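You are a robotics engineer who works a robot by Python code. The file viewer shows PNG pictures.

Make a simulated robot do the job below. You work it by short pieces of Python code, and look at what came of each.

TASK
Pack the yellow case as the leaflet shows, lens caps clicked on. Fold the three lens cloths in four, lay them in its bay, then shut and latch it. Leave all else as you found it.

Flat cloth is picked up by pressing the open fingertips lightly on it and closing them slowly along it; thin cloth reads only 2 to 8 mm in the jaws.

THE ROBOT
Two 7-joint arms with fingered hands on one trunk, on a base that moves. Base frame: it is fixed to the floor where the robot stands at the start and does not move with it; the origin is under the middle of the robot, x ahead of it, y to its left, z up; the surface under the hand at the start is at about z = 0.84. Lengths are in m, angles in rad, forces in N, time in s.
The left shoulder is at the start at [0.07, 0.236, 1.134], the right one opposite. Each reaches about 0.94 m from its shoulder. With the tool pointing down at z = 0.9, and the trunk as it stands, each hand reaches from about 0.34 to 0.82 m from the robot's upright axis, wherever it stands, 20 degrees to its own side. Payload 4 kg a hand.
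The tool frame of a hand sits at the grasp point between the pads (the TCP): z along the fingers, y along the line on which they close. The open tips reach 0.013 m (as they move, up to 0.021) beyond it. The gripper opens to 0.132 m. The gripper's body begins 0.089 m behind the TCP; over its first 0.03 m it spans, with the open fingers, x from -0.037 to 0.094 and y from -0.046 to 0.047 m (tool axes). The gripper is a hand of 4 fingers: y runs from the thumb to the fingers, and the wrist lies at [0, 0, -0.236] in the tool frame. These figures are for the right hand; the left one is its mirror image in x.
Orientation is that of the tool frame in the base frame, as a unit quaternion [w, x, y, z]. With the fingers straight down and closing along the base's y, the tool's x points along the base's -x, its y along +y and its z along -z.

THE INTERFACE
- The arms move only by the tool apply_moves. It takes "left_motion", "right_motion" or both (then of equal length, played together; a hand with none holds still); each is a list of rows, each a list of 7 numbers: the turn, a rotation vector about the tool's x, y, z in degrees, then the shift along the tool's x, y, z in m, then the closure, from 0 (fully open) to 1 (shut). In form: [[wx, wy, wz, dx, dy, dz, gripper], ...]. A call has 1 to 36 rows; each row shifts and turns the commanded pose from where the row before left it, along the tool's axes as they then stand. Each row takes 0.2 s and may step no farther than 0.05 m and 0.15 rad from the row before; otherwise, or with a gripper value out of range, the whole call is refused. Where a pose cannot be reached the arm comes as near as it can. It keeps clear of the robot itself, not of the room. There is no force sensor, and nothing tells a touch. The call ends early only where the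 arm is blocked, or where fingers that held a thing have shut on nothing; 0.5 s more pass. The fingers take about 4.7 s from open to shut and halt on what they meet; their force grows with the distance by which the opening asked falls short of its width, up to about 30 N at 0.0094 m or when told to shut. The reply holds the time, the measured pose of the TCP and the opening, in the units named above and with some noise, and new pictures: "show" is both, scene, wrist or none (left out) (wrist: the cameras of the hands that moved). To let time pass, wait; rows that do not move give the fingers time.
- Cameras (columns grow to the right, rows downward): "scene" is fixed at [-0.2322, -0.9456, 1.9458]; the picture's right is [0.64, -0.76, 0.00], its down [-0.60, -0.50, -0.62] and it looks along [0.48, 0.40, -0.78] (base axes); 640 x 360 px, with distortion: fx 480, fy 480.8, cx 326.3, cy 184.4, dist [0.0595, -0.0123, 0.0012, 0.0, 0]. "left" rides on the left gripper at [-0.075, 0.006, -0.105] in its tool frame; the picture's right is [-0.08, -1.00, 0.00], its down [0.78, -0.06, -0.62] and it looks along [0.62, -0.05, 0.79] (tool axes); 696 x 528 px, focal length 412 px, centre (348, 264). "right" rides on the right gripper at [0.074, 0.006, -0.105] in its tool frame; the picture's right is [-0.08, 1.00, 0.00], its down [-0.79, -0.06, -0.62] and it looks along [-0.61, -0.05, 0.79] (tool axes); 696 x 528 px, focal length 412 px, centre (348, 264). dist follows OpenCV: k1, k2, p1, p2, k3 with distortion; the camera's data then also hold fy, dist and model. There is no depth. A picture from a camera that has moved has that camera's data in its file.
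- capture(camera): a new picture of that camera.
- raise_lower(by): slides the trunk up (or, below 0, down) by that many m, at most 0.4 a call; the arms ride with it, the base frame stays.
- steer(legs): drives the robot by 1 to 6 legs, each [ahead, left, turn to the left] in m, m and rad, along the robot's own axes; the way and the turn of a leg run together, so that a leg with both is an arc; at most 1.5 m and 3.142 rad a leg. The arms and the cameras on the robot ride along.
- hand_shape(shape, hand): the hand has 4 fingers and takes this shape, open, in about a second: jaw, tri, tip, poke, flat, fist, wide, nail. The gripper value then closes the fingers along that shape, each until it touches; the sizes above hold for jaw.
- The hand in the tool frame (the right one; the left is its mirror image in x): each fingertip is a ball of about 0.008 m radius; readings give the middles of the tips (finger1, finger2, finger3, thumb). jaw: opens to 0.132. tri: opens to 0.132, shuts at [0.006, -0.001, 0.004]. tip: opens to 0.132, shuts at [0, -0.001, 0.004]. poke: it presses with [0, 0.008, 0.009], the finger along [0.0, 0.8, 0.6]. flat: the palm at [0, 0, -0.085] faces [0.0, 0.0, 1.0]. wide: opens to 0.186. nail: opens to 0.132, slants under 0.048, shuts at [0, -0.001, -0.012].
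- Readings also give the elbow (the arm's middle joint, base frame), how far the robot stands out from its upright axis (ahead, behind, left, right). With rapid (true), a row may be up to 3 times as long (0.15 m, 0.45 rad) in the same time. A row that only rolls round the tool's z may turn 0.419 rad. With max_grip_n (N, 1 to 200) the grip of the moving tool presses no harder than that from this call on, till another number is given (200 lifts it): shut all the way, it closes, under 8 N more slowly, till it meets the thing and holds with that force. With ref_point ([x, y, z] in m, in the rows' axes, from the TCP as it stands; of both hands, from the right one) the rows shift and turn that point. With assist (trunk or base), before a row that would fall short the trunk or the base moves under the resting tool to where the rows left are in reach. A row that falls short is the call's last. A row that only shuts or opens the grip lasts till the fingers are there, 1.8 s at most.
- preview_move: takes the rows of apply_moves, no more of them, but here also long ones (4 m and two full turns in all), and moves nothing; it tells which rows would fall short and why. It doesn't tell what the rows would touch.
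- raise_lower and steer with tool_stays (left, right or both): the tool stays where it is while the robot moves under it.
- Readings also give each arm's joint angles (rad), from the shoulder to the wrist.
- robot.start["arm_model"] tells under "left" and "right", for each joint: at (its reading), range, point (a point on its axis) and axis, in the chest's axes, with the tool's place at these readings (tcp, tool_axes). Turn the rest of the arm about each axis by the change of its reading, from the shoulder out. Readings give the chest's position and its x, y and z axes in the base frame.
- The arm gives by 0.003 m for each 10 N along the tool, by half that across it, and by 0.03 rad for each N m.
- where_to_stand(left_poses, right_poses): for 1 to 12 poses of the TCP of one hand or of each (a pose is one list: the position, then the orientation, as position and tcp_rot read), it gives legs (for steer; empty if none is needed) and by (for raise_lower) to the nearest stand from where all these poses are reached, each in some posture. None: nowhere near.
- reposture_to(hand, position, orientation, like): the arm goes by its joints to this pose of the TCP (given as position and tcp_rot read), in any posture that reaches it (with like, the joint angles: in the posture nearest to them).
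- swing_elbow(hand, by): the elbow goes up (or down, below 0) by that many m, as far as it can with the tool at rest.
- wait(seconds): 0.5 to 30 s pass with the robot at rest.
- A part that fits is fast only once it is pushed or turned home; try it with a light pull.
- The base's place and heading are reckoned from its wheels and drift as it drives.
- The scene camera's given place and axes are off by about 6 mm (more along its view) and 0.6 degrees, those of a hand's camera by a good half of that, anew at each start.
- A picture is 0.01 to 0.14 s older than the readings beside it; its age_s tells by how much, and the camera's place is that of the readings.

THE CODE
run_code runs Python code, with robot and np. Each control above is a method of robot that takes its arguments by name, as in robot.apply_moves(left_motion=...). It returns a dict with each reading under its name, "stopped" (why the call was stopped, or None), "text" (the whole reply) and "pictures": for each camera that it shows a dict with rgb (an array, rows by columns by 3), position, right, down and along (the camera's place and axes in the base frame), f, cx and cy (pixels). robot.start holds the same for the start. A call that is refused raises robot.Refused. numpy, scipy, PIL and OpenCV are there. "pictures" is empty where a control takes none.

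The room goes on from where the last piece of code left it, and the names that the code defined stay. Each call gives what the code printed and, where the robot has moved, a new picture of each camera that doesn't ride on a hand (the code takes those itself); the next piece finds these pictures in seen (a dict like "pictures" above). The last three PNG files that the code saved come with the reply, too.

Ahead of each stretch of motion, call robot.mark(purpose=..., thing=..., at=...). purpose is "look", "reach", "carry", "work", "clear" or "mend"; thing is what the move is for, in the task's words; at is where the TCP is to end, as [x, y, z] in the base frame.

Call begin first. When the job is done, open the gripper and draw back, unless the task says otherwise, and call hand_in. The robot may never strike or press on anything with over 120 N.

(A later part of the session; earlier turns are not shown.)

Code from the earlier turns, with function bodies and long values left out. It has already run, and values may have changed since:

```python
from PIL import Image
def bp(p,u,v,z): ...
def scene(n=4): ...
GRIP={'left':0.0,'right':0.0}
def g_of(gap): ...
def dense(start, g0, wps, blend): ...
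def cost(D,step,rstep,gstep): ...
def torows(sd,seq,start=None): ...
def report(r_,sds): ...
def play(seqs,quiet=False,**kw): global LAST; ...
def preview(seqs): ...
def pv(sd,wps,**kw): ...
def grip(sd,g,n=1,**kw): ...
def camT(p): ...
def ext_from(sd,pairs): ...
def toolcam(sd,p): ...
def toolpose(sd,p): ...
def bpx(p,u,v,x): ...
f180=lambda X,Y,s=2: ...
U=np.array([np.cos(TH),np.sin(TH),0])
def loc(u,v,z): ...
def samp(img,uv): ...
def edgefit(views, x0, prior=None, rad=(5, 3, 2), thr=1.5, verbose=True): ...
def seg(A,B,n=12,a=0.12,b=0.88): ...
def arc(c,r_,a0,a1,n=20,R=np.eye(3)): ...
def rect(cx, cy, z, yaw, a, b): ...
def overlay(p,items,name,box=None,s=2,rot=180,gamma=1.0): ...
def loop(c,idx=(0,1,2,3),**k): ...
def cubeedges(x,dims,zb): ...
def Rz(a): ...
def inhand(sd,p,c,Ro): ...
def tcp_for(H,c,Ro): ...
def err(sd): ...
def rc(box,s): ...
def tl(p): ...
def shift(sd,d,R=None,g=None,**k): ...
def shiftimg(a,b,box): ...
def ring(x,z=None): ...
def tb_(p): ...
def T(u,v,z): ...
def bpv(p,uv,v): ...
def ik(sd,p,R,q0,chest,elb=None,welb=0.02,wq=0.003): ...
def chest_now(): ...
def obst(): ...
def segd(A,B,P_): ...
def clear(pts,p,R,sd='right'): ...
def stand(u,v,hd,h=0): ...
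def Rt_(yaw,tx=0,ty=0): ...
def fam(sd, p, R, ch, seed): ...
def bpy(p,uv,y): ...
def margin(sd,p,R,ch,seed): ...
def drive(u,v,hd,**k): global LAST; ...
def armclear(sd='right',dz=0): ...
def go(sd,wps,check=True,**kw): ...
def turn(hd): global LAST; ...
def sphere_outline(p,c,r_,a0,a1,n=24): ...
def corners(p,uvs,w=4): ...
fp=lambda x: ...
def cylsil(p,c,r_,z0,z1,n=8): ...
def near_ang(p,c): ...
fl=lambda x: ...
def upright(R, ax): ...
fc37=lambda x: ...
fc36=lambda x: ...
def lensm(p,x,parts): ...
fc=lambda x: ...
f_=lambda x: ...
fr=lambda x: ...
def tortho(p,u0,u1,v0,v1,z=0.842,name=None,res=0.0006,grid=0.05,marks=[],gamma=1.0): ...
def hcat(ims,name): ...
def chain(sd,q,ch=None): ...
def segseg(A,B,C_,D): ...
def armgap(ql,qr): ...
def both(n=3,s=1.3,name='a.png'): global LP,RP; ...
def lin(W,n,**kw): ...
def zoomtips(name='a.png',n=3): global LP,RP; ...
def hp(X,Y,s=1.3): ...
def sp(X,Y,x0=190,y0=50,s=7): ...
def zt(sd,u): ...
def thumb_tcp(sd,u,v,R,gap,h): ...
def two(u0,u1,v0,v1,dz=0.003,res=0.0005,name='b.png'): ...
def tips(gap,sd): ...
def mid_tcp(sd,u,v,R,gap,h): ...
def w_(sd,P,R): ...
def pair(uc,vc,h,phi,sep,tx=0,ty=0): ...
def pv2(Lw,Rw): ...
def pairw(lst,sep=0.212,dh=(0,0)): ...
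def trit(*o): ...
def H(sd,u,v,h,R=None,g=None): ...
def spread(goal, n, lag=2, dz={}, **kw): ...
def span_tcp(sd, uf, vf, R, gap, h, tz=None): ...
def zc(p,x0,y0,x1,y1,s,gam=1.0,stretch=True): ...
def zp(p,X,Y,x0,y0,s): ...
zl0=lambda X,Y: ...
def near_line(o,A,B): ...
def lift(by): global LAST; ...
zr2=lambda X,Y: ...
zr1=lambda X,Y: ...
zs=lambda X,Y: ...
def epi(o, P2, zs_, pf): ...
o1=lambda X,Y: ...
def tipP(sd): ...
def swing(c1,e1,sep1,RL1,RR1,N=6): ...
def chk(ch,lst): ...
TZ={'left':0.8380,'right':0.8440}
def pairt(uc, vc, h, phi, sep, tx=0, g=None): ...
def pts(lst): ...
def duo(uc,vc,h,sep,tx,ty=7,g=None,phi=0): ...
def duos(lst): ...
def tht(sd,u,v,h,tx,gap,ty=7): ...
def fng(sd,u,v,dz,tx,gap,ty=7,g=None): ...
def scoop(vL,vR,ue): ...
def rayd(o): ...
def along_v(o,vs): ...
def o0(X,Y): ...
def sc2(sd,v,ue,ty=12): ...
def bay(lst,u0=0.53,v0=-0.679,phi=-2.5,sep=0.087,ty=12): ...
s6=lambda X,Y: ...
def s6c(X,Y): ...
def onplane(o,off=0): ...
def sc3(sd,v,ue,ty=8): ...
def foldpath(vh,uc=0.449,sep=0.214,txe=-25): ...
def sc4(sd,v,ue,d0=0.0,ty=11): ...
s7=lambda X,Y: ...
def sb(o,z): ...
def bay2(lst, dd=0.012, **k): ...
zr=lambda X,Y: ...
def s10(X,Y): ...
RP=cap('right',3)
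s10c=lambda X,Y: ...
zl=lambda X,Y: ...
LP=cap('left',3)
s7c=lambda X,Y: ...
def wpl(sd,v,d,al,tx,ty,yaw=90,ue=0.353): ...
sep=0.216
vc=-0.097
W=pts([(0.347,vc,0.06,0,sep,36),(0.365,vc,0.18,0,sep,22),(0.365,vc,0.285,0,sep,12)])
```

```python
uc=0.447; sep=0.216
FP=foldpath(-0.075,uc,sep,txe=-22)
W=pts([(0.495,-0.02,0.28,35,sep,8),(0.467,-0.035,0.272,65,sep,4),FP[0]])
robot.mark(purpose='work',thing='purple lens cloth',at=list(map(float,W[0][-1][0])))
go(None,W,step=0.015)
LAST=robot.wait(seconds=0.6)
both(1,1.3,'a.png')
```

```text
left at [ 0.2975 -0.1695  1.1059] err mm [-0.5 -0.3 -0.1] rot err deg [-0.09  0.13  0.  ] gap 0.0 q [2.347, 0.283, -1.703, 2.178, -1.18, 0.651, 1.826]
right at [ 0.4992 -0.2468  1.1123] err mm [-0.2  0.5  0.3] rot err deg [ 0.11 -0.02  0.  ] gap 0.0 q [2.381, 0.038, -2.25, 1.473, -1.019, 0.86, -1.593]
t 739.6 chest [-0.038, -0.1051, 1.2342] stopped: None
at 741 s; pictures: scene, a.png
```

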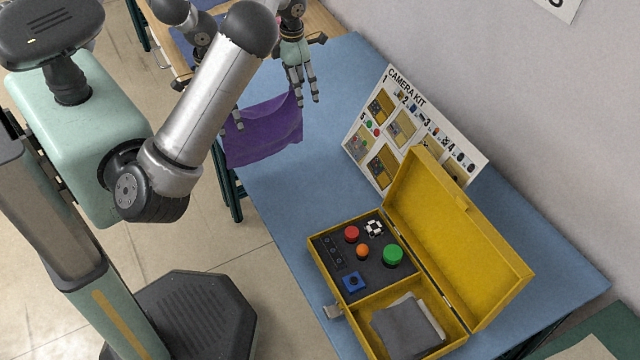

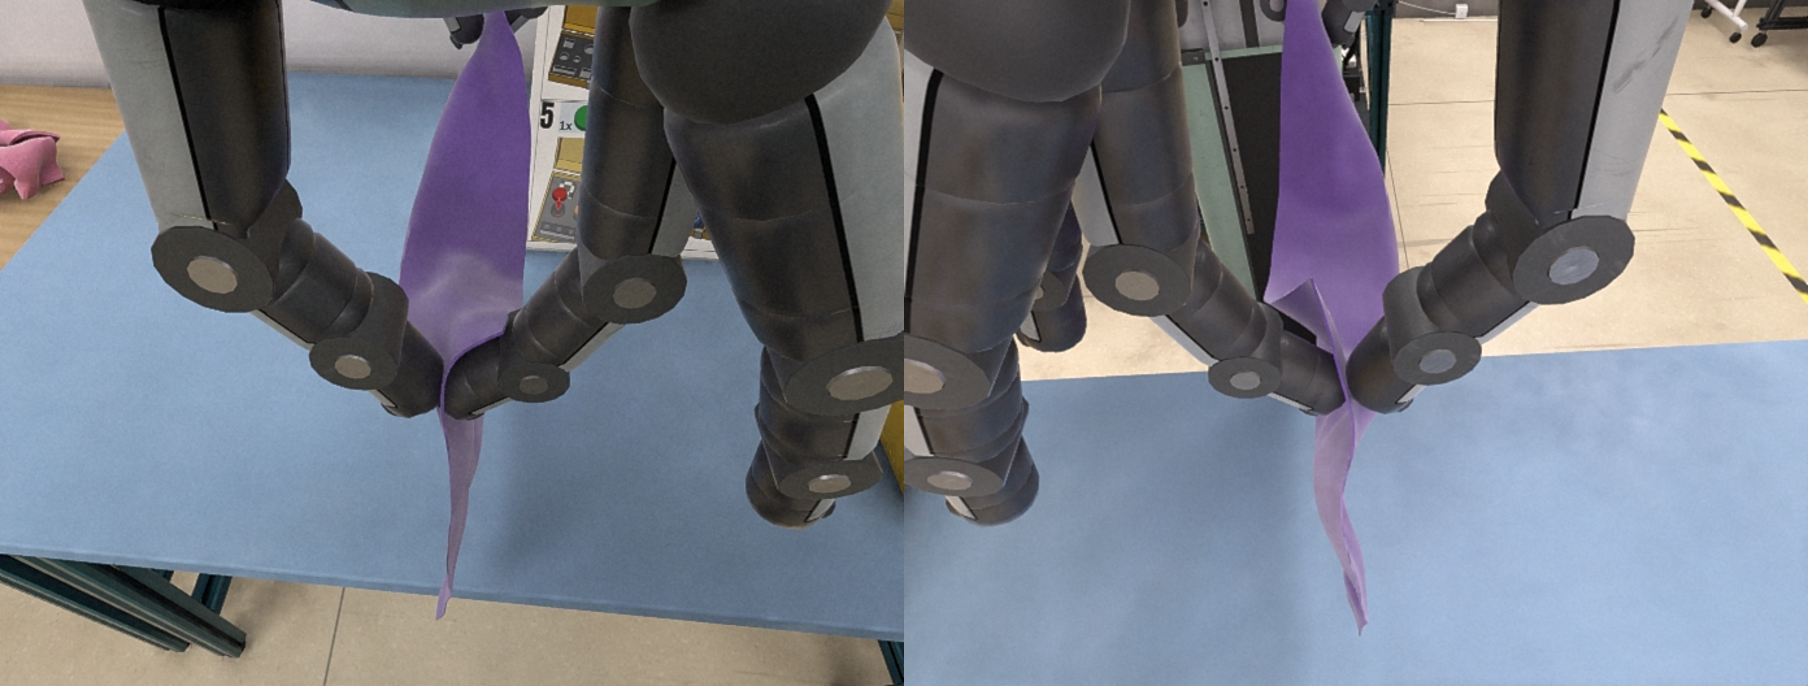

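```python
S=scene(3)
zc(S,200,60,340,190,6,0.8).save('b.png')
```

```text
at 741 s; pictures: b.png
```

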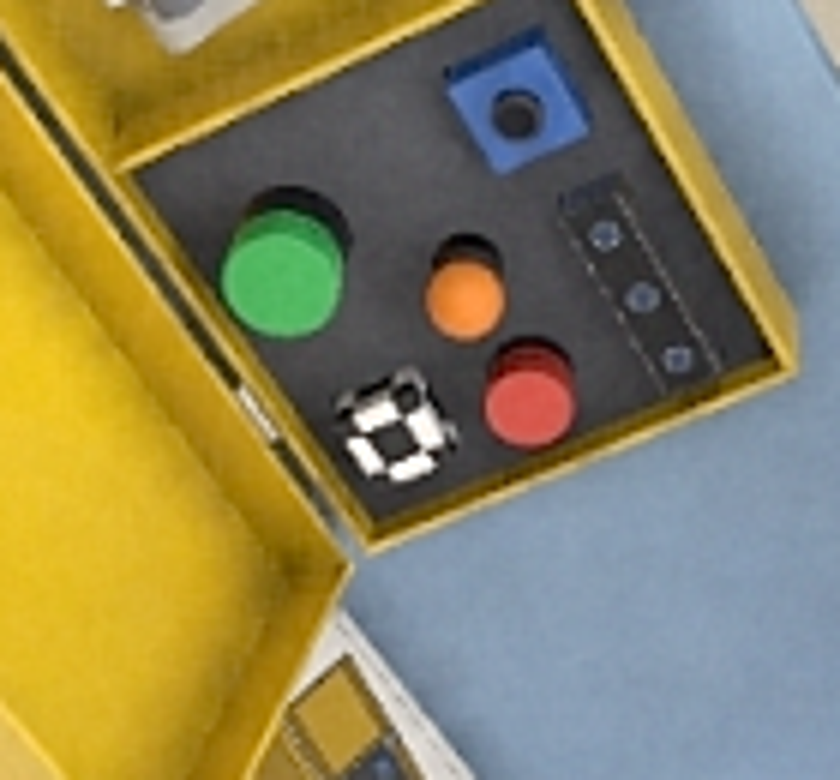

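```python
def sz(S,x0,y0,x1,y1,s,gam=0.8):
    a=S['rgb'][y0:y1,x0:x1].astype(float)
    lo,hi=np.percentile(a,0.5),np.percentile(a,99.8); a=np.clip((a-lo)/(hi-lo),0,1)**gam*255
    return Image.fromarray(a.astype(np.uint8)).resize((int((x1-x0)*s),int((y1-y0)*s)),Image.BICUBIC)
sz(S,200,60,340,190,6).save('b.png')
```

```text
at 741 s; pictures: b.png
```

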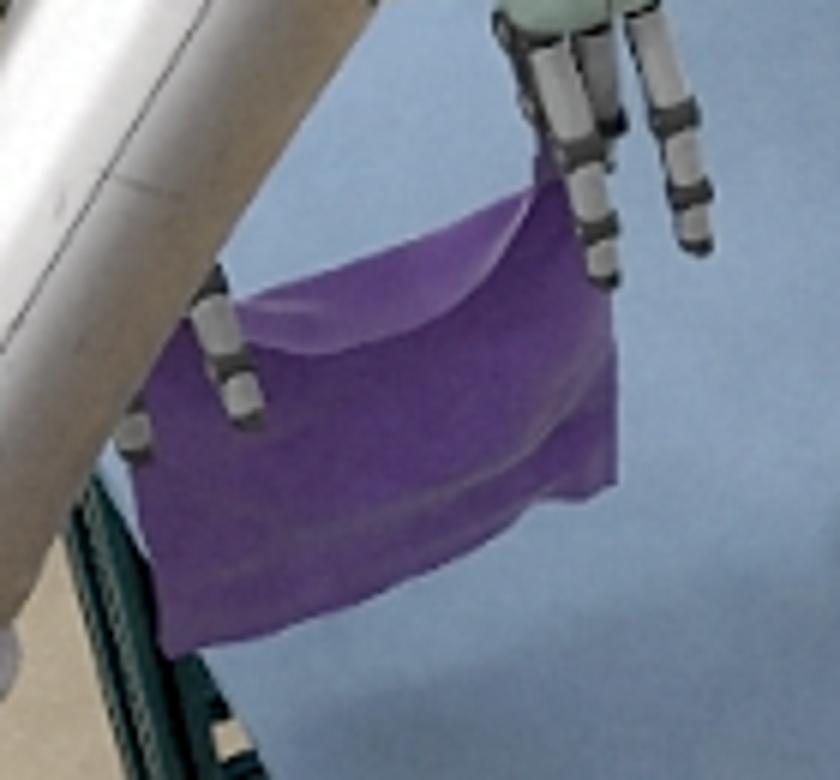

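```python
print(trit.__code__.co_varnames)
a=trit(hp(440,617),sp(168,658,200,60,6)); print(a)
b=trit(hp(1361,632),sp(616,484,200,60,6)); print(b)
```

```text
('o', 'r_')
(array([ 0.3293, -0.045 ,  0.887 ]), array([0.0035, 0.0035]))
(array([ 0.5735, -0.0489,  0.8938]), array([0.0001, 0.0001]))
at 741 s; pictures: none, as the robot has not moved
```

```python
W=pts(FP[1:5])
robot.mark(purpose='work',thing='purple lens cloth',at=list(map(float,W[0][-1][0])))
go(None,W,step=0.012)
both(1,1.3,'a.png')
S=scene(2); sz(S,200,80,360,230,5.5).save('b.png')
```

```text
left at [ 0.2355 -0.3309  0.9524] err mm [ 0.1 -0.4  0.4] rot err deg [-0.07  0.25  0.12] gap 0.0 q [2.072, -0.302, -1.834, 1.81, -1.051, 0.36, 1.991]
right at [ 0.437  -0.4085  0.9579] err mm [ 0.2  0.1 -0.1] rot err deg [0.   0.   0.23] gap 0.0 q [2.077, 0.552, -2.185, 1.812, -1.148, 0.333, -1.787]
t 746.5 chest [-0.0385, -0.1069, 1.2341] stopped: None
at 747 s; pictures: scene, a.png, b.png
```

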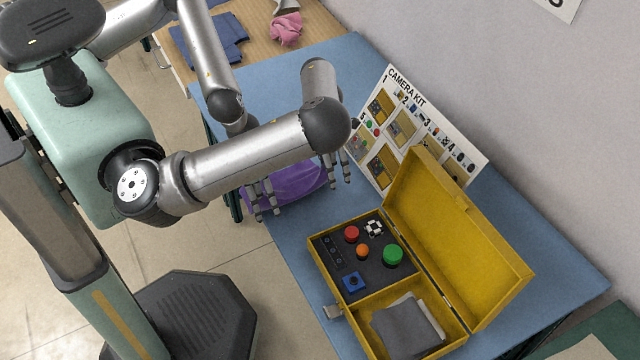

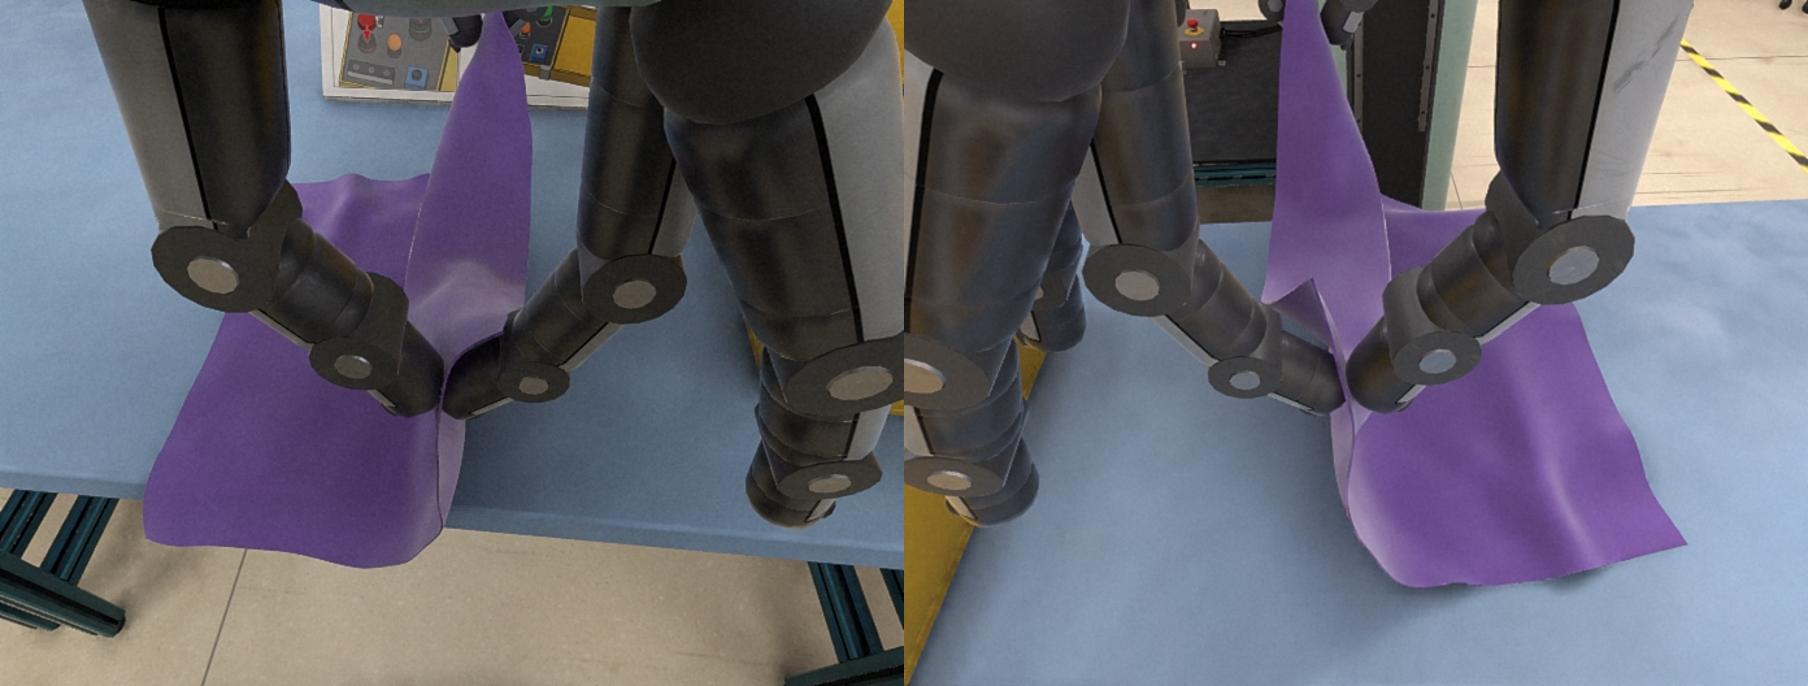

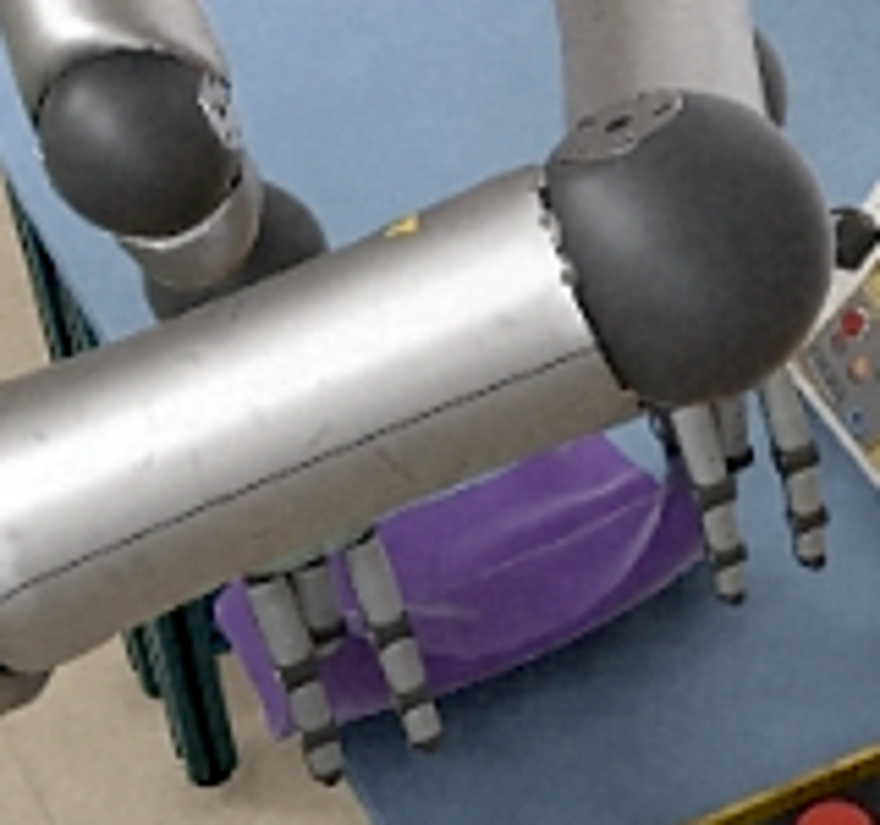

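```python
for X,Y in [(143,510),(165,450),(195,380),(222,320),(147,540),(370,567),(300,182),(425,176),(0,488),(900,568)]:
    print('L',(X,Y),tb_(bp(*hp(X,Y),TZ['left']+0.002)))
for X,Y in [(1686,545),(1645,480),(1610,400),(1576,305),(1420,586),(1550,578),(1420,210),(1800,199),(1220,224)]:
    print('R',(X,Y),tb_(bp(*hp(X,Y),TZ['right']+0.002)))
print(tb_(tipP('left')),tb_(tipP('right')))
```

```text
L (143, 510) [ 0.3367 -0.0959  0.84  ]
L (165, 450) [ 0.3639 -0.0939  0.84  ]
L (195, 380) [ 0.4014 -0.0933  0.84  ]
L (222, 320) [ 0.4399 -0.0934  0.84  ]
L (147, 540) [ 0.325  -0.1027  0.84  ]
L (370, 567) [ 0.3215 -0.1929  0.84  ]
L (300, 182) [ 0.5633 -0.1042  0.84  ]
L (425, 176) [ 0.5766 -0.1873  0.84  ]
L (0, 488) [ 0.3414 -0.0316  0.84  ]
L (900, 568) [ 0.3366 -0.3975  0.84  ]
R (1686, 545) [ 0.5724 -0.0937  0.846 ]
R (1645, 480) [ 0.5446 -0.0986  0.846 ]
R (1610, 400) [ 0.5044 -0.0985  0.846 ]
R (1576, 305) [ 0.4441 -0.0943  0.846 ]
R (1420, 586) [ 0.5787 -0.201   0.846 ]
R (1550, 578) [ 0.58   -0.1511  0.846 ]
R (1420, 210) [ 0.3565 -0.166   0.846 ]
R (1800, 199) [0.3659 0.0816 0.846 ]
R (1220, 224) [ 0.3597 -0.2919  0.846 ]
[ 0.339 -0.223  0.946] [ 0.555 -0.223  0.952]
at 747 s; pictures: none, as the robot has not moved
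```

```python
W=pts([(uc,v,h,90,sep,tx) for v,h,tx in [(-0.233,0.085,-5),(-0.228,0.073,-7),(-0.196,0.077,-12),(-0.163,0.056,-19),(-0.136,0.018,-24)]])
robot.mark(purpose='work',thing='purple lens cloth',at=list(map(float,W[0][-1][0])))
go(None,W,step=0.010)
both(1,1.3,'a.png')
```

```text
left at [ 0.2684 -0.2463  0.8614] err mm [ 0.6  0.8 -0.1] rot err deg [ 0.15 -0.11 -0.03] gap 0.0 q [1.787, 0.232, -2.114, 2.169, -0.632, -0.134, 1.656]
right at [ 0.4699 -0.3241  0.8677] err mm [0.8 1.1 0.2] rot err deg [ 0.04 -0.09 -0.02] gap 0.0 q [1.813, -0.103, -2.295, 1.293, -1.349, 0.398, -1.719]
t 751.0 chest [-0.0375, -0.1051, 1.2347] stopped: None
at 751 s; pictures: scene, a.png
```

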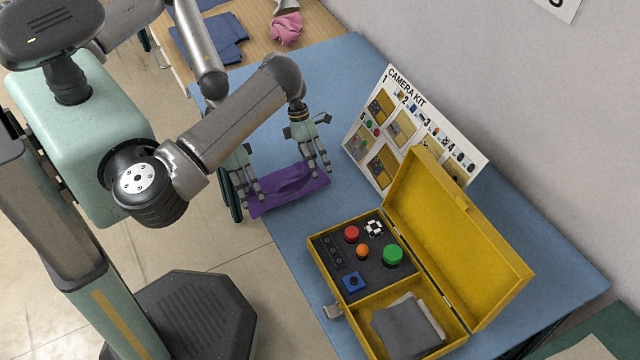

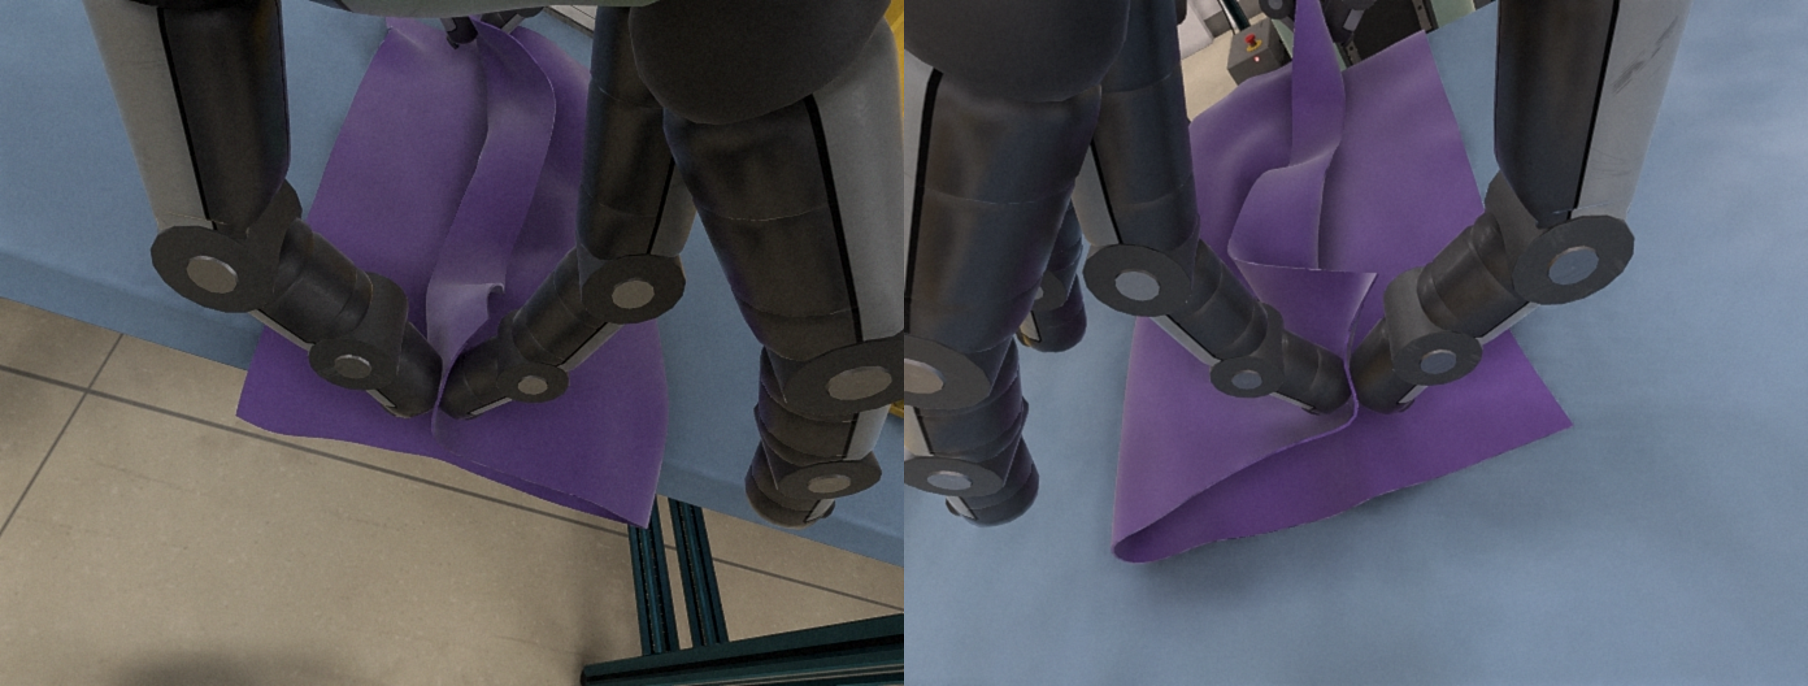

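```python
def along_u(o,us):
    c,d=rayd(o); return [np.round(tb_(c+d*(u-c@U)/(d@U)),3).tolist() for u in us]
for X,Y in [(553,110),(487,130),(540,190),(500,287),(430,300)]:
    print('L',(X,Y),along_u(hp(X,Y),[0.35,0.40,0.45,0.5]))
for X,Y in [(1375,273),(1232,250),(1262,172),(1292,165),(1340,130),(1320,250)]:
    print('R',(X,Y),along_u(hp(X,Y),[0.56,0.52,0.48,0.45,0.4]))
for X,Y in [(237,414),(648,527),(388,20),(660,340)]:
    print('L',(X,Y),tb_(bp(*hp(X,Y),TZ['left']+0.002)))
for X,Y in [(1571,426),(1113,550),(1424,32),(1490,220)]:
    print('R',(X,Y),tb_(bp(*hp(X,Y),TZ['right']+0.002)))
S=scene(3); sz(S,220,130,350,230,7).save('b.png')
```

```text
L (553, 110) [[0.35, -0.123, 0.921], [0.4, -0.139, 0.899], [0.45, -0.155, 0.877], [0.5, -0.172, 0.854]]
L (487, 130) [[0.35, -0.115, 0.913], [0.4, -0.126, 0.886], [0.45, -0.138, 0.859], [0.5, -0.149, 0.832]]
L (540, 190) [[0.35, -0.129, 0.907], [0.4, -0.149, 0.876], [0.45, -0.169, 0.845], [0.5, -0.189, 0.815]]
L (500, 287) [[0.35, -0.135, 0.88], [0.4, -0.158, 0.834], [0.45, -0.181, 0.788], [0.5, -0.205, 0.741]]
L (430, 300) [[0.35, -0.122, 0.869], [0.4, -0.138, 0.815], [0.45, -0.154, 0.762], [0.5, -0.17, 0.709]]
R (1375, 273) [[0.56, -0.116, 0.899], [0.52, -0.127, 0.861], [0.48, -0.138, 0.823], [0.45, -0.147, 0.795], [0.4, -0.161, 0.747]]
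R (1232, 250) [[0.56, -0.135, 0.916], [0.52, -0.157, 0.887], [0.48, -0.18, 0.859], [0.45, -0.197, 0.837], [0.4, -0.225, 0.802]]
R (1262, 172) [[0.56, -0.122, 0.926], [0.52, -0.138, 0.904], [0.48, -0.153, 0.882], [0.45, -0.165, 0.865], [0.4, -0.184, 0.837]]
R (1292, 165) [[0.56, -0.118, 0.925], [0.52, -0.131, 0.902], [0.48, -0.143, 0.879], [0.45, -0.153, 0.862], [0.4, -0.169, 0.833]]
R (1340, 130) [[0.56, -0.109, 0.927], [0.52, -0.117, 0.905], [0.48, -0.125, 0.883], [0.45, -0.131, 0.867], [0.4, -0.14, 0.839]]
R (1320, 250) [[0.56, -0.122, 0.909], [0.52, -0.137, 0.876], [0.48, -0.152, 0.844], [0.45, -0.163, 0.819], [0.4, -0.182, 0.779]]
L (237, 414) [ 0.3231 -0.089   0.84  ]
L (648, 527) [ 0.3214 -0.2045  0.84  ]
L (388, 20) [ 0.5405 -0.091   0.84  ]
L (660, 340) [ 0.3972 -0.2239  0.84  ]
R (1571, 426) [ 0.5733 -0.0907  0.846 ]
R (1113, 550) [ 0.5748 -0.2225  0.846 ]
R (1424, 32) [ 0.3631 -0.0912  0.846 ]
R (1490, 220) [ 0.4999 -0.092   0.846 ]
at 751 s; pictures: b.png
```

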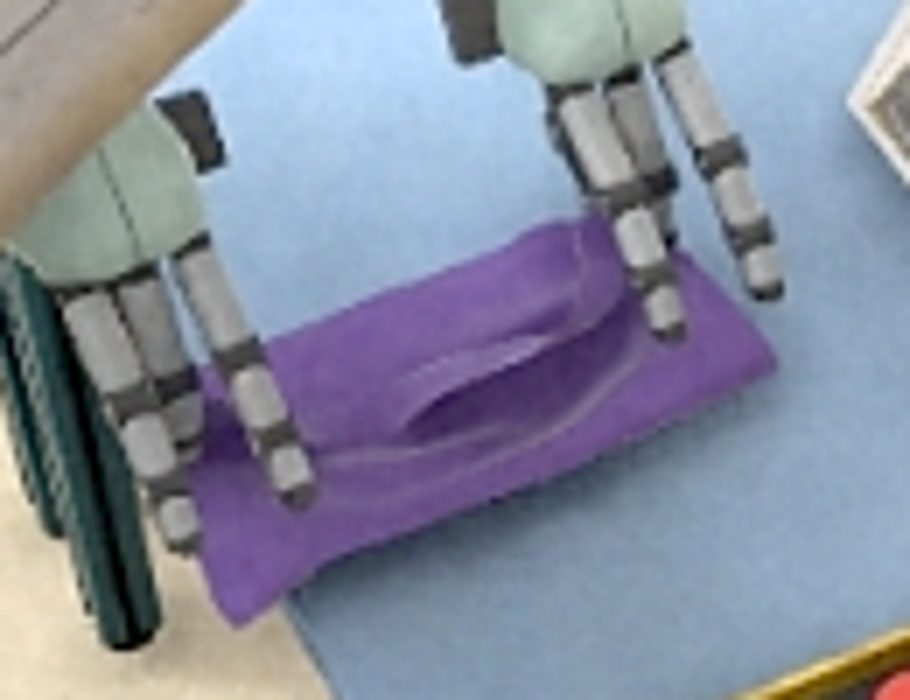

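```python
robot.mark(purpose='work',thing='purple lens cloth',at=list(map(float,pairt(uc,-0.10,0.016,90,sep,-4)[0][0])))
g=g_of(0.013)
lin({'left':(None,None,g),'right':(None,None,g)},4)
W=pts([(uc,v,h,90,s_,tx) for v,h,s_,tx in [(-0.120,0.018,0.210,-12),(-0.100,0.016,0.20,-4)]])
go(None,W,step=0.008)
both(1,1.3,'a.png')
```

```text
left at [ 0.2683 -0.2477  0.861 ] err mm [ 0.5 -0.6 -0.5] rot err deg [ 0.15 -0.11 -0.03] gap 0.0136 q [1.785, 0.229, -2.112, 2.166, -0.632, -0.134, 1.658]
right at [ 0.4699 -0.3242  0.8677] err mm [0.8 1.  0.2] rot err deg [ 0.04 -0.09 -0.02] gap 0.0122 q [1.813, -0.103, -2.295, 1.293, -1.349, 0.398, -1.719]
t 753.7 chest [-0.0376, -0.1052, 1.2347] stopped: None
left at [ 0.288  -0.2199  0.8602] err mm [ 0.5 -1.6  0.2] rot err deg [0.04 0.04 0.03] gap 0.0136 q [1.909, -0.003, -2.094, 2.075, -0.895, 0.04, 1.859]
right at [ 0.4742 -0.2902  0.8664] err mm [0.2 0.5 0.4] rot err deg [ 0.27  0.   -0.11] gap 0.0122 q [1.827, 0.176, -2.138, 1.55, -1.121, 0.255, -1.641]
t 755.4 chest [-0.0379, -0.1061, 1.2336] stopped: None
at 755 s; pictures: scene, a.png
```

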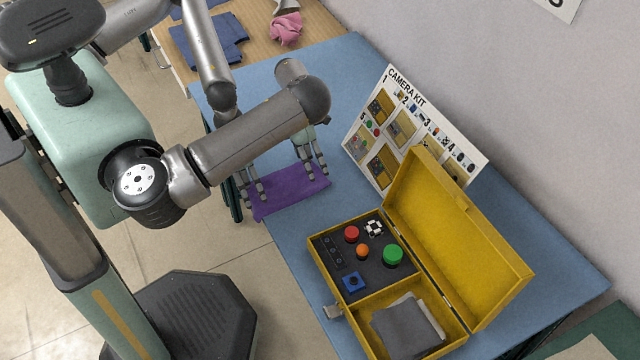

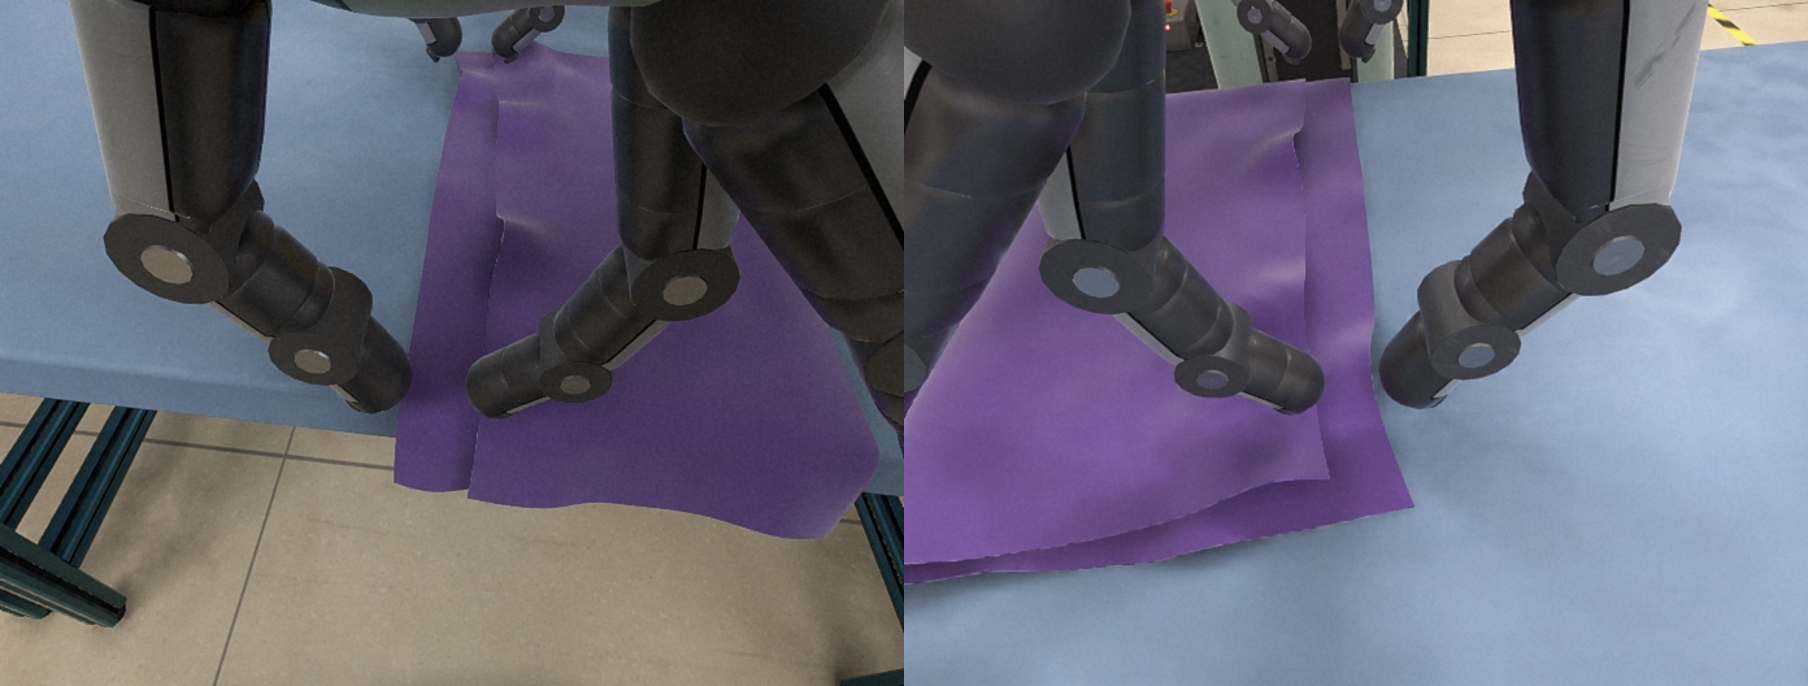

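```python
for X,Y in [(395,483),(468,497),(415,300),(490,300),(455,100),(498,100),(878,455),(825,537),(745,220)]:
    print('L',(X,Y),tb_(bp(*hp(X,Y),TZ['left']+0.003)))
for X,Y in [(1413,506),(1329,479),(1372,310),(1305,310),(1349,82),(1305,80),(1038,215),(910,410)]:
    print('R',(X,Y),tb_(bp(*hp(X,Y),TZ['right']+0.003)))
```

```text
L (395, 483) [ 0.325  -0.0896  0.841 ]
L (468, 497) [ 0.3233 -0.1074  0.841 ]
L (415, 300) [ 0.3847 -0.0873  0.841 ]
L (490, 300) [ 0.3879 -0.1106  0.841 ]
L (455, 100) [ 0.5077 -0.0909  0.841 ]
L (498, 100) [ 0.5117 -0.1103  0.841 ]
L (878, 455) [ 0.3463 -0.2164  0.841 ]
L (825, 537) [ 0.3223 -0.1935  0.841 ]
L (745, 220) [ 0.4421 -0.2057  0.841 ]
R (1413, 506) [ 0.5746 -0.0896  0.847 ]
R (1329, 479) [ 0.5658 -0.1091  0.847 ]
R (1372, 310) [ 0.5123 -0.0934  0.847 ]
R (1305, 310) [ 0.5095 -0.114   0.847 ]
R (1349, 82) [ 0.3686 -0.0906  0.847 ]
R (1305, 80) [ 0.3623 -0.1114  0.847 ]
R (1038, 215) [ 0.4472 -0.2157  0.847 ]
R (910, 410) [ 0.5324 -0.2277  0.847 ]
at 755 s; pictures: none, as the robot has not moved
```

```python
W1=pts([(uc,-0.088,0.035,90,0.20,0),(uc+0.008,-0.065,0.09,85,0.20,0)])
W2=duos([(0.48,-0.045,0.11,0.17,10,4,None,50),(0.495,-0.035,0.10,0.11,25,10,None,9)])
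W=(W1[0]+W2[0],W1[1]+W2[1])
robot.mark(purpose='clear',thing='purple lens cloth',at=list(map(float,W[0][-1][0])))
go(None,W,step=0.02)
both(1,1.3,'a.png')
```

```text
left at [ 0.4609 -0.1577  0.9387] err mm [0.4 0.2 0.7] rot err deg [ 0.2   0.01 -0.24] gap 0.0136 q [2.11, 0.365, -2.232, 2.21, -0.824, -0.307, 0.155]
right at [ 0.4369 -0.265   0.9444] err mm [-0.3  0.4  0.4] rot err deg [-0.19 -0.17 -0.13] gap 0.0122 q [1.82, 0.51, -1.864, 2.185, -1.161, -0.367, 0.052]
t 759.2 chest [-0.0381, -0.1053, 1.234] stopped: None
at 759 s; pictures: scene, a.png
```

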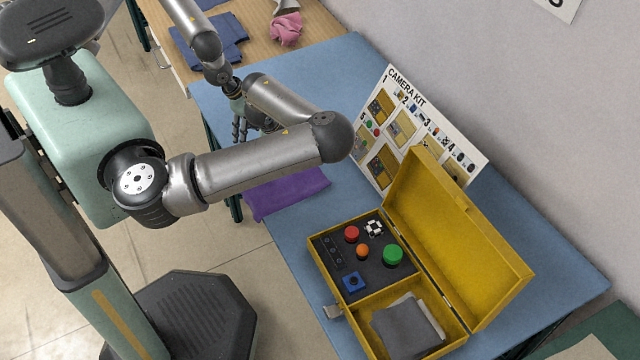

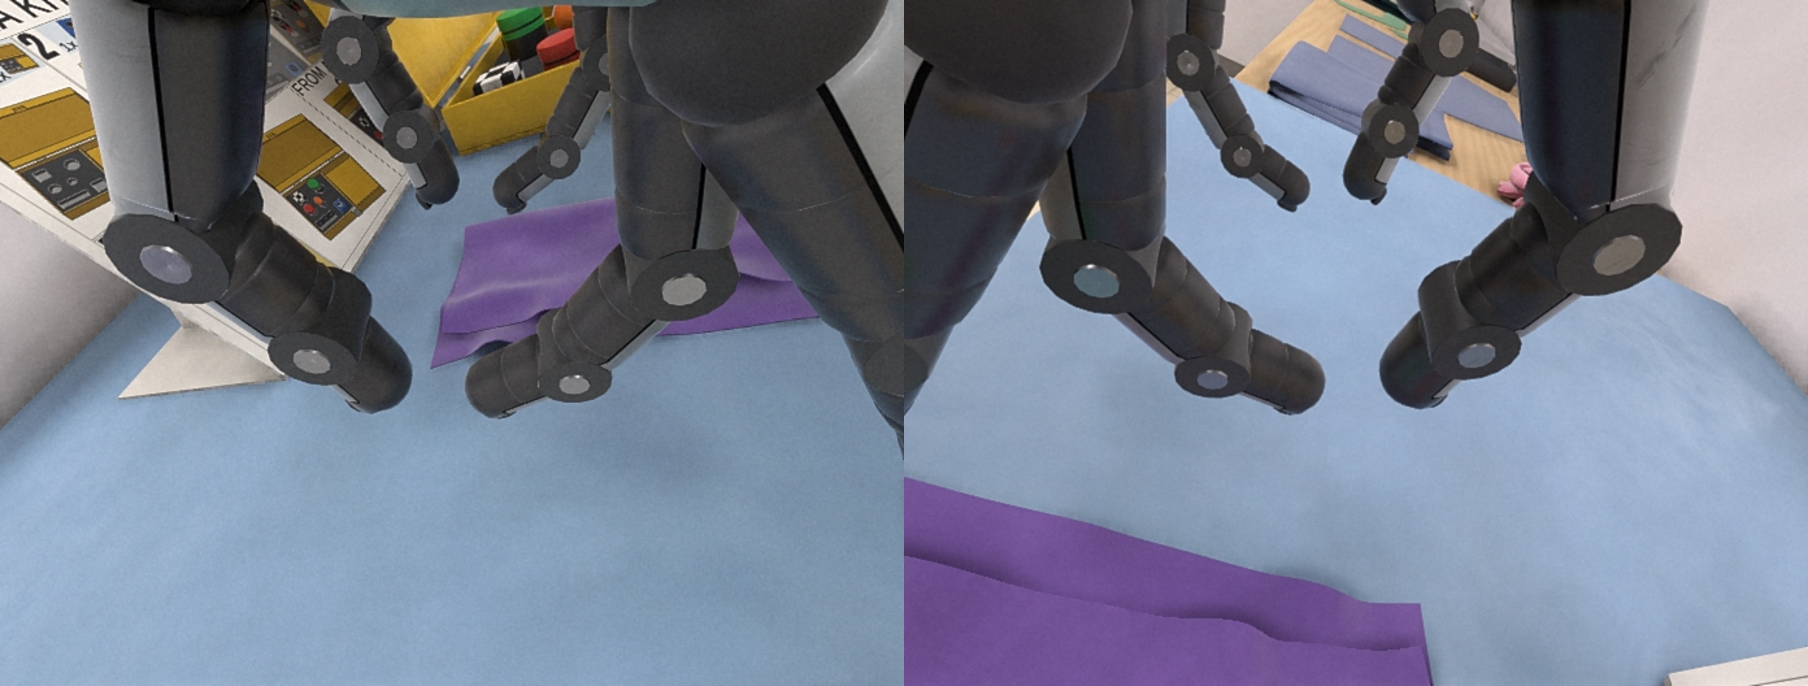

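```python
robot.mark(purpose='reach',thing='purple lens cloth',at=list(map(float,T(0.345,-0.12,0.94))))
for sd in ('left','right'):
    LAST=robot.hand_shape(shape='jaw',hand=sd); GRIP[sd]=0
r=drive(-0.142,-0.158,0)
both(1,1.3,'a.png')
```

```text
leg [-0.1418 -0.0343] -0.15400980142279788 now [-0.1382 -0.1572  0.    ] -0.28591731740586984 None
left [ 0.3635 -0.104   0.9383] [2.108, 0.363, -2.232, 2.208, -0.824, -0.307, 0.157]
right [ 0.3632 -0.2136  0.9443] [1.82, 0.506, -1.864, 2.183, -1.162, -0.37, 0.059]
at 763 s; pictures: scene, a.png
```

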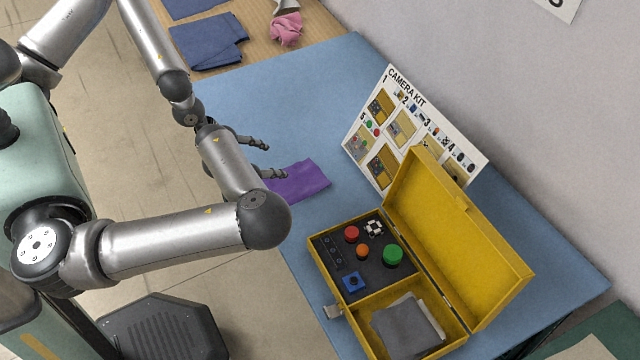

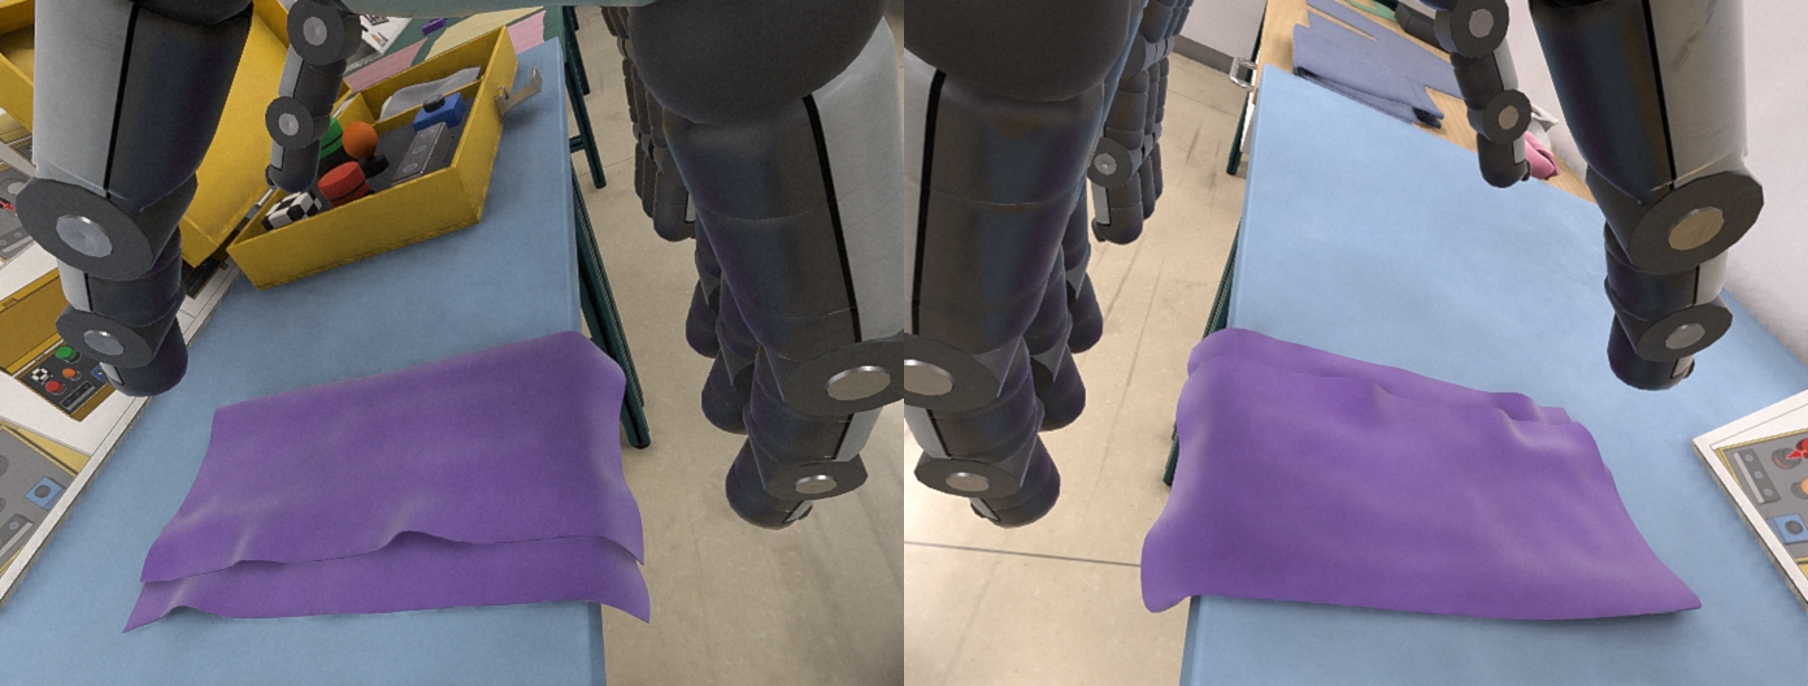

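```python
for X,Y in [(590,620),(594,680),(570,320),(592,601),(580,535),(565,332),(123,632),(141,581),(216,410)]:
    print('L',(X,Y),tb_(bp(*hp(X,Y),TZ['left']+0.001)))
for X,Y in [(1198,610),(1190,680),(1233,310),(1200,597),(1235,329),(1235,357),(1700,604),(1565,408)]:
    print('R',(X,Y),tb_(bp(*hp(X,Y),TZ['right']+0.001)))
print('corner low', trit(hp(649,623),hp(1190,360)))
print(along_v(hp(649,623),[-0.088,-0.092,-0.096]))
print(along_v(hp(642,565),[-0.108,-0.112,-0.116]))
print(along_v(hp(1155,612),[-0.215,-0.22,-0.225,-0.23]))
print(along_v(hp(626,380),[-0.215,-0.22,-0.225,-0.23]))
two(0.30,0.60,-0.26,-0.06)
```

```text
L (590, 620) [ 0.3569 -0.0841  0.839 ]
L (594, 680) [ 0.3569 -0.0673  0.839 ]
L (570, 320) [ 0.3565 -0.233   0.839 ]
L (592, 601) [ 0.3558 -0.0899  0.839 ]
L (580, 535) [ 0.3583 -0.113   0.839 ]
L (565, 332) [ 0.3595 -0.2245  0.839 ]
L (123, 632) [ 0.5748 -0.0887  0.839 ]
L (141, 581) [ 0.5819 -0.1132  0.839 ]
L (216, 410) [ 0.6013 -0.2317  0.839 ]
R (1198, 610) [ 0.3501 -0.2316  0.845 ]
R (1190, 680) [ 0.3497 -0.2511  0.845 ]
R (1233, 310) [ 0.3533 -0.0787  0.845 ]
R (1200, 597) [ 0.3503 -0.2276  0.845 ]
R (1235, 329) [ 0.3551 -0.0935  0.845 ]
R (1235, 357) [ 0.3561 -0.1138  0.845 ]
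R (1700, 604) [ 0.5964 -0.2158  0.845 ]
R (1565, 408) [ 0.5736 -0.0924  0.845 ]
corner low (array([ 0.3406, -0.0916,  0.8154]), array([0.0016, 0.0016]))
[[0.341, -0.088, 0.825], [0.342, -0.092, 0.815], [0.344, -0.096, 0.804]]
[[0.341, -0.108, 0.824], [0.342, -0.112, 0.815], [0.343, -0.116, 0.807]]
[[0.342, -0.215, 0.801], [0.341, -0.22, 0.813], [0.34, -0.225, 0.826], [0.338, -0.23, 0.838]]
[[0.337, -0.215, 0.806], [0.338, -0.22, 0.8], [0.338, -0.225, 0.795], [0.339, -0.23, 0.79]]
at 763 s; pictures: b.png
```

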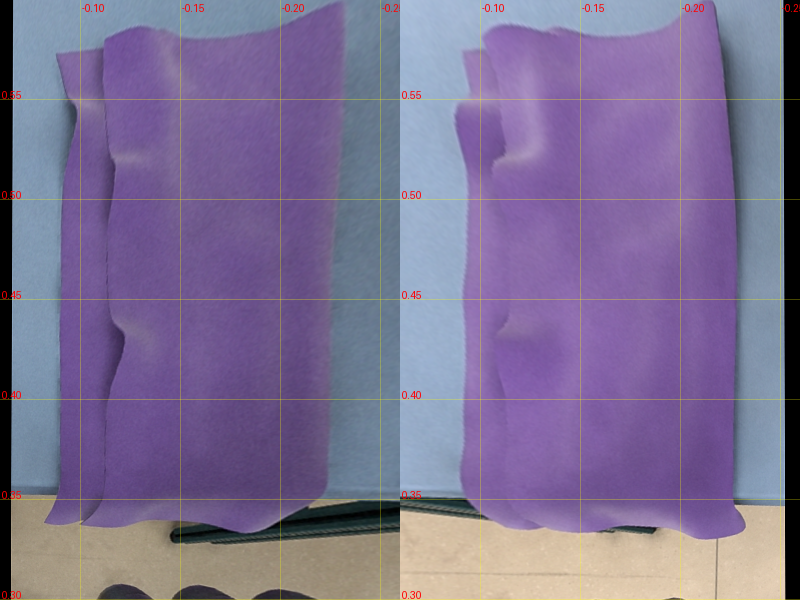

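```python
vl,vr=-0.123,-0.211; uel,uer=0.357,0.350
WL=[fng('left',0.303,vl,0.0,40,0.092,11)]+sc4('left',vl,uel)
WR=[fng('right',0.298,vr,0.0,40,0.092,11)]+sc4('right',vr,uer,0.004)
robot.mark(purpose='reach',thing='purple lens cloth',at=list(map(float,WL[-1][0])))
go(None,(WL,WR),step=0.011)
both(1,1.3,'a.png')
```

```text
left at [ 0.2862 -0.2399  0.8559] err mm [ 0.1  0.5 -0.1] rot err deg [ 0.2   0.   -0.32] gap 0.0281 q [1.689, 0.241, -2.22, 2.197, -1.037, -1.047, 0.314]
right at [ 0.2462 -0.3245  0.8624] err mm [ 0.1 -0.2  0.4] rot err deg [-0.02 -0.36  0.05] gap 0.0267 q [1.588, 0.401, -2.096, 2.246, -1.059, -1.096, 0.138]
t 769.1 chest [-0.1832, -0.0984, 1.2343] stopped: None
at 769 s; pictures: scene, a.png
```

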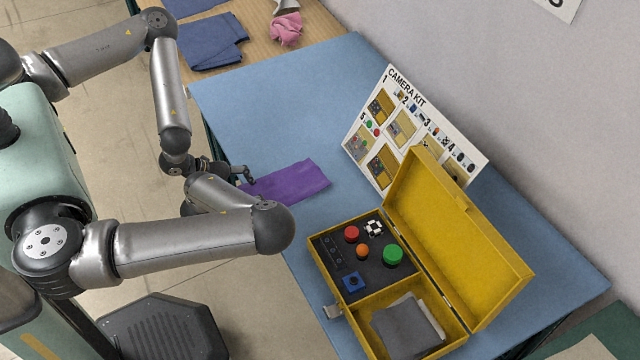

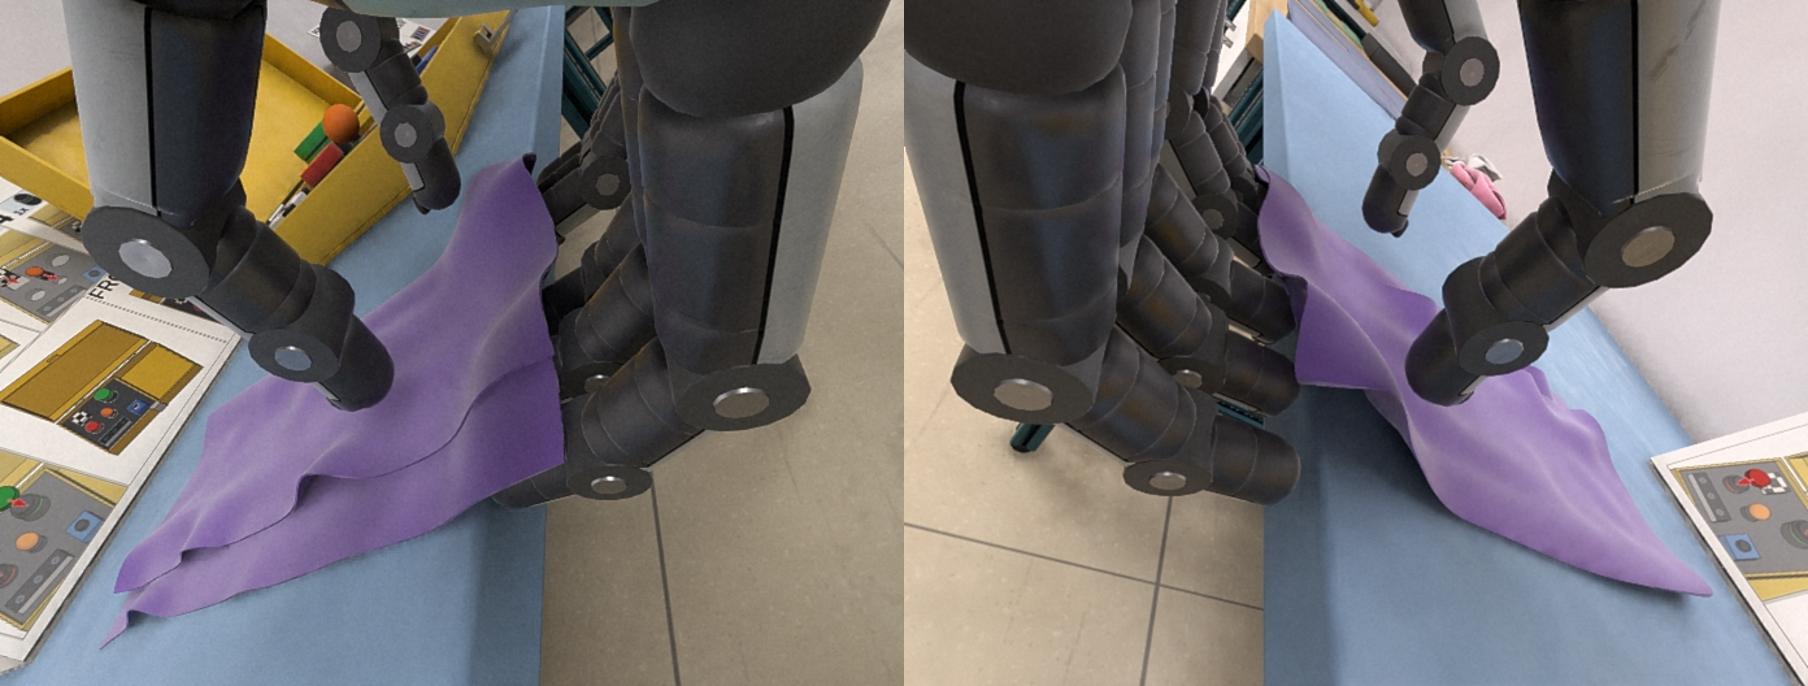

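```python
A=zc(LP,330,80,520,330,4,0.6); B=zc(RP,220,100,440,400,3.33,0.6)
hcat([A,B],'b.png')
print(trit(hp(533,156),hp(1298,381)))
for sd in ('left','right'):
    print({k:np.round(tb_(np.array(v)),3) for k,v in zip(['f1','f2','f3','th'],LAST[sd+'_fingertips'])} if sd+'_fingertips' in LAST else [k for k in LAST.keys()])
```

```text
(array([ 0.3344, -0.2196,  0.8542]), array([0.0001, 0.0001]))
{'f1': array([-0.029,  0.011,  0.005]), 'f2': array([-0.008,  0.019,  0.004]), 'f3': array([0.011, 0.034, 0.005]), 'th': array([ 0.008, -0.021,  0.003])}
{'f1': array([0.014, 0.028, 0.005]), 'f2': array([-0.007,  0.02 ,  0.005]), 'f3': array([-0.029,  0.011,  0.005]), 'th': array([ 0.008, -0.022,  0.003])}
at 769 s; pictures: b.png
```

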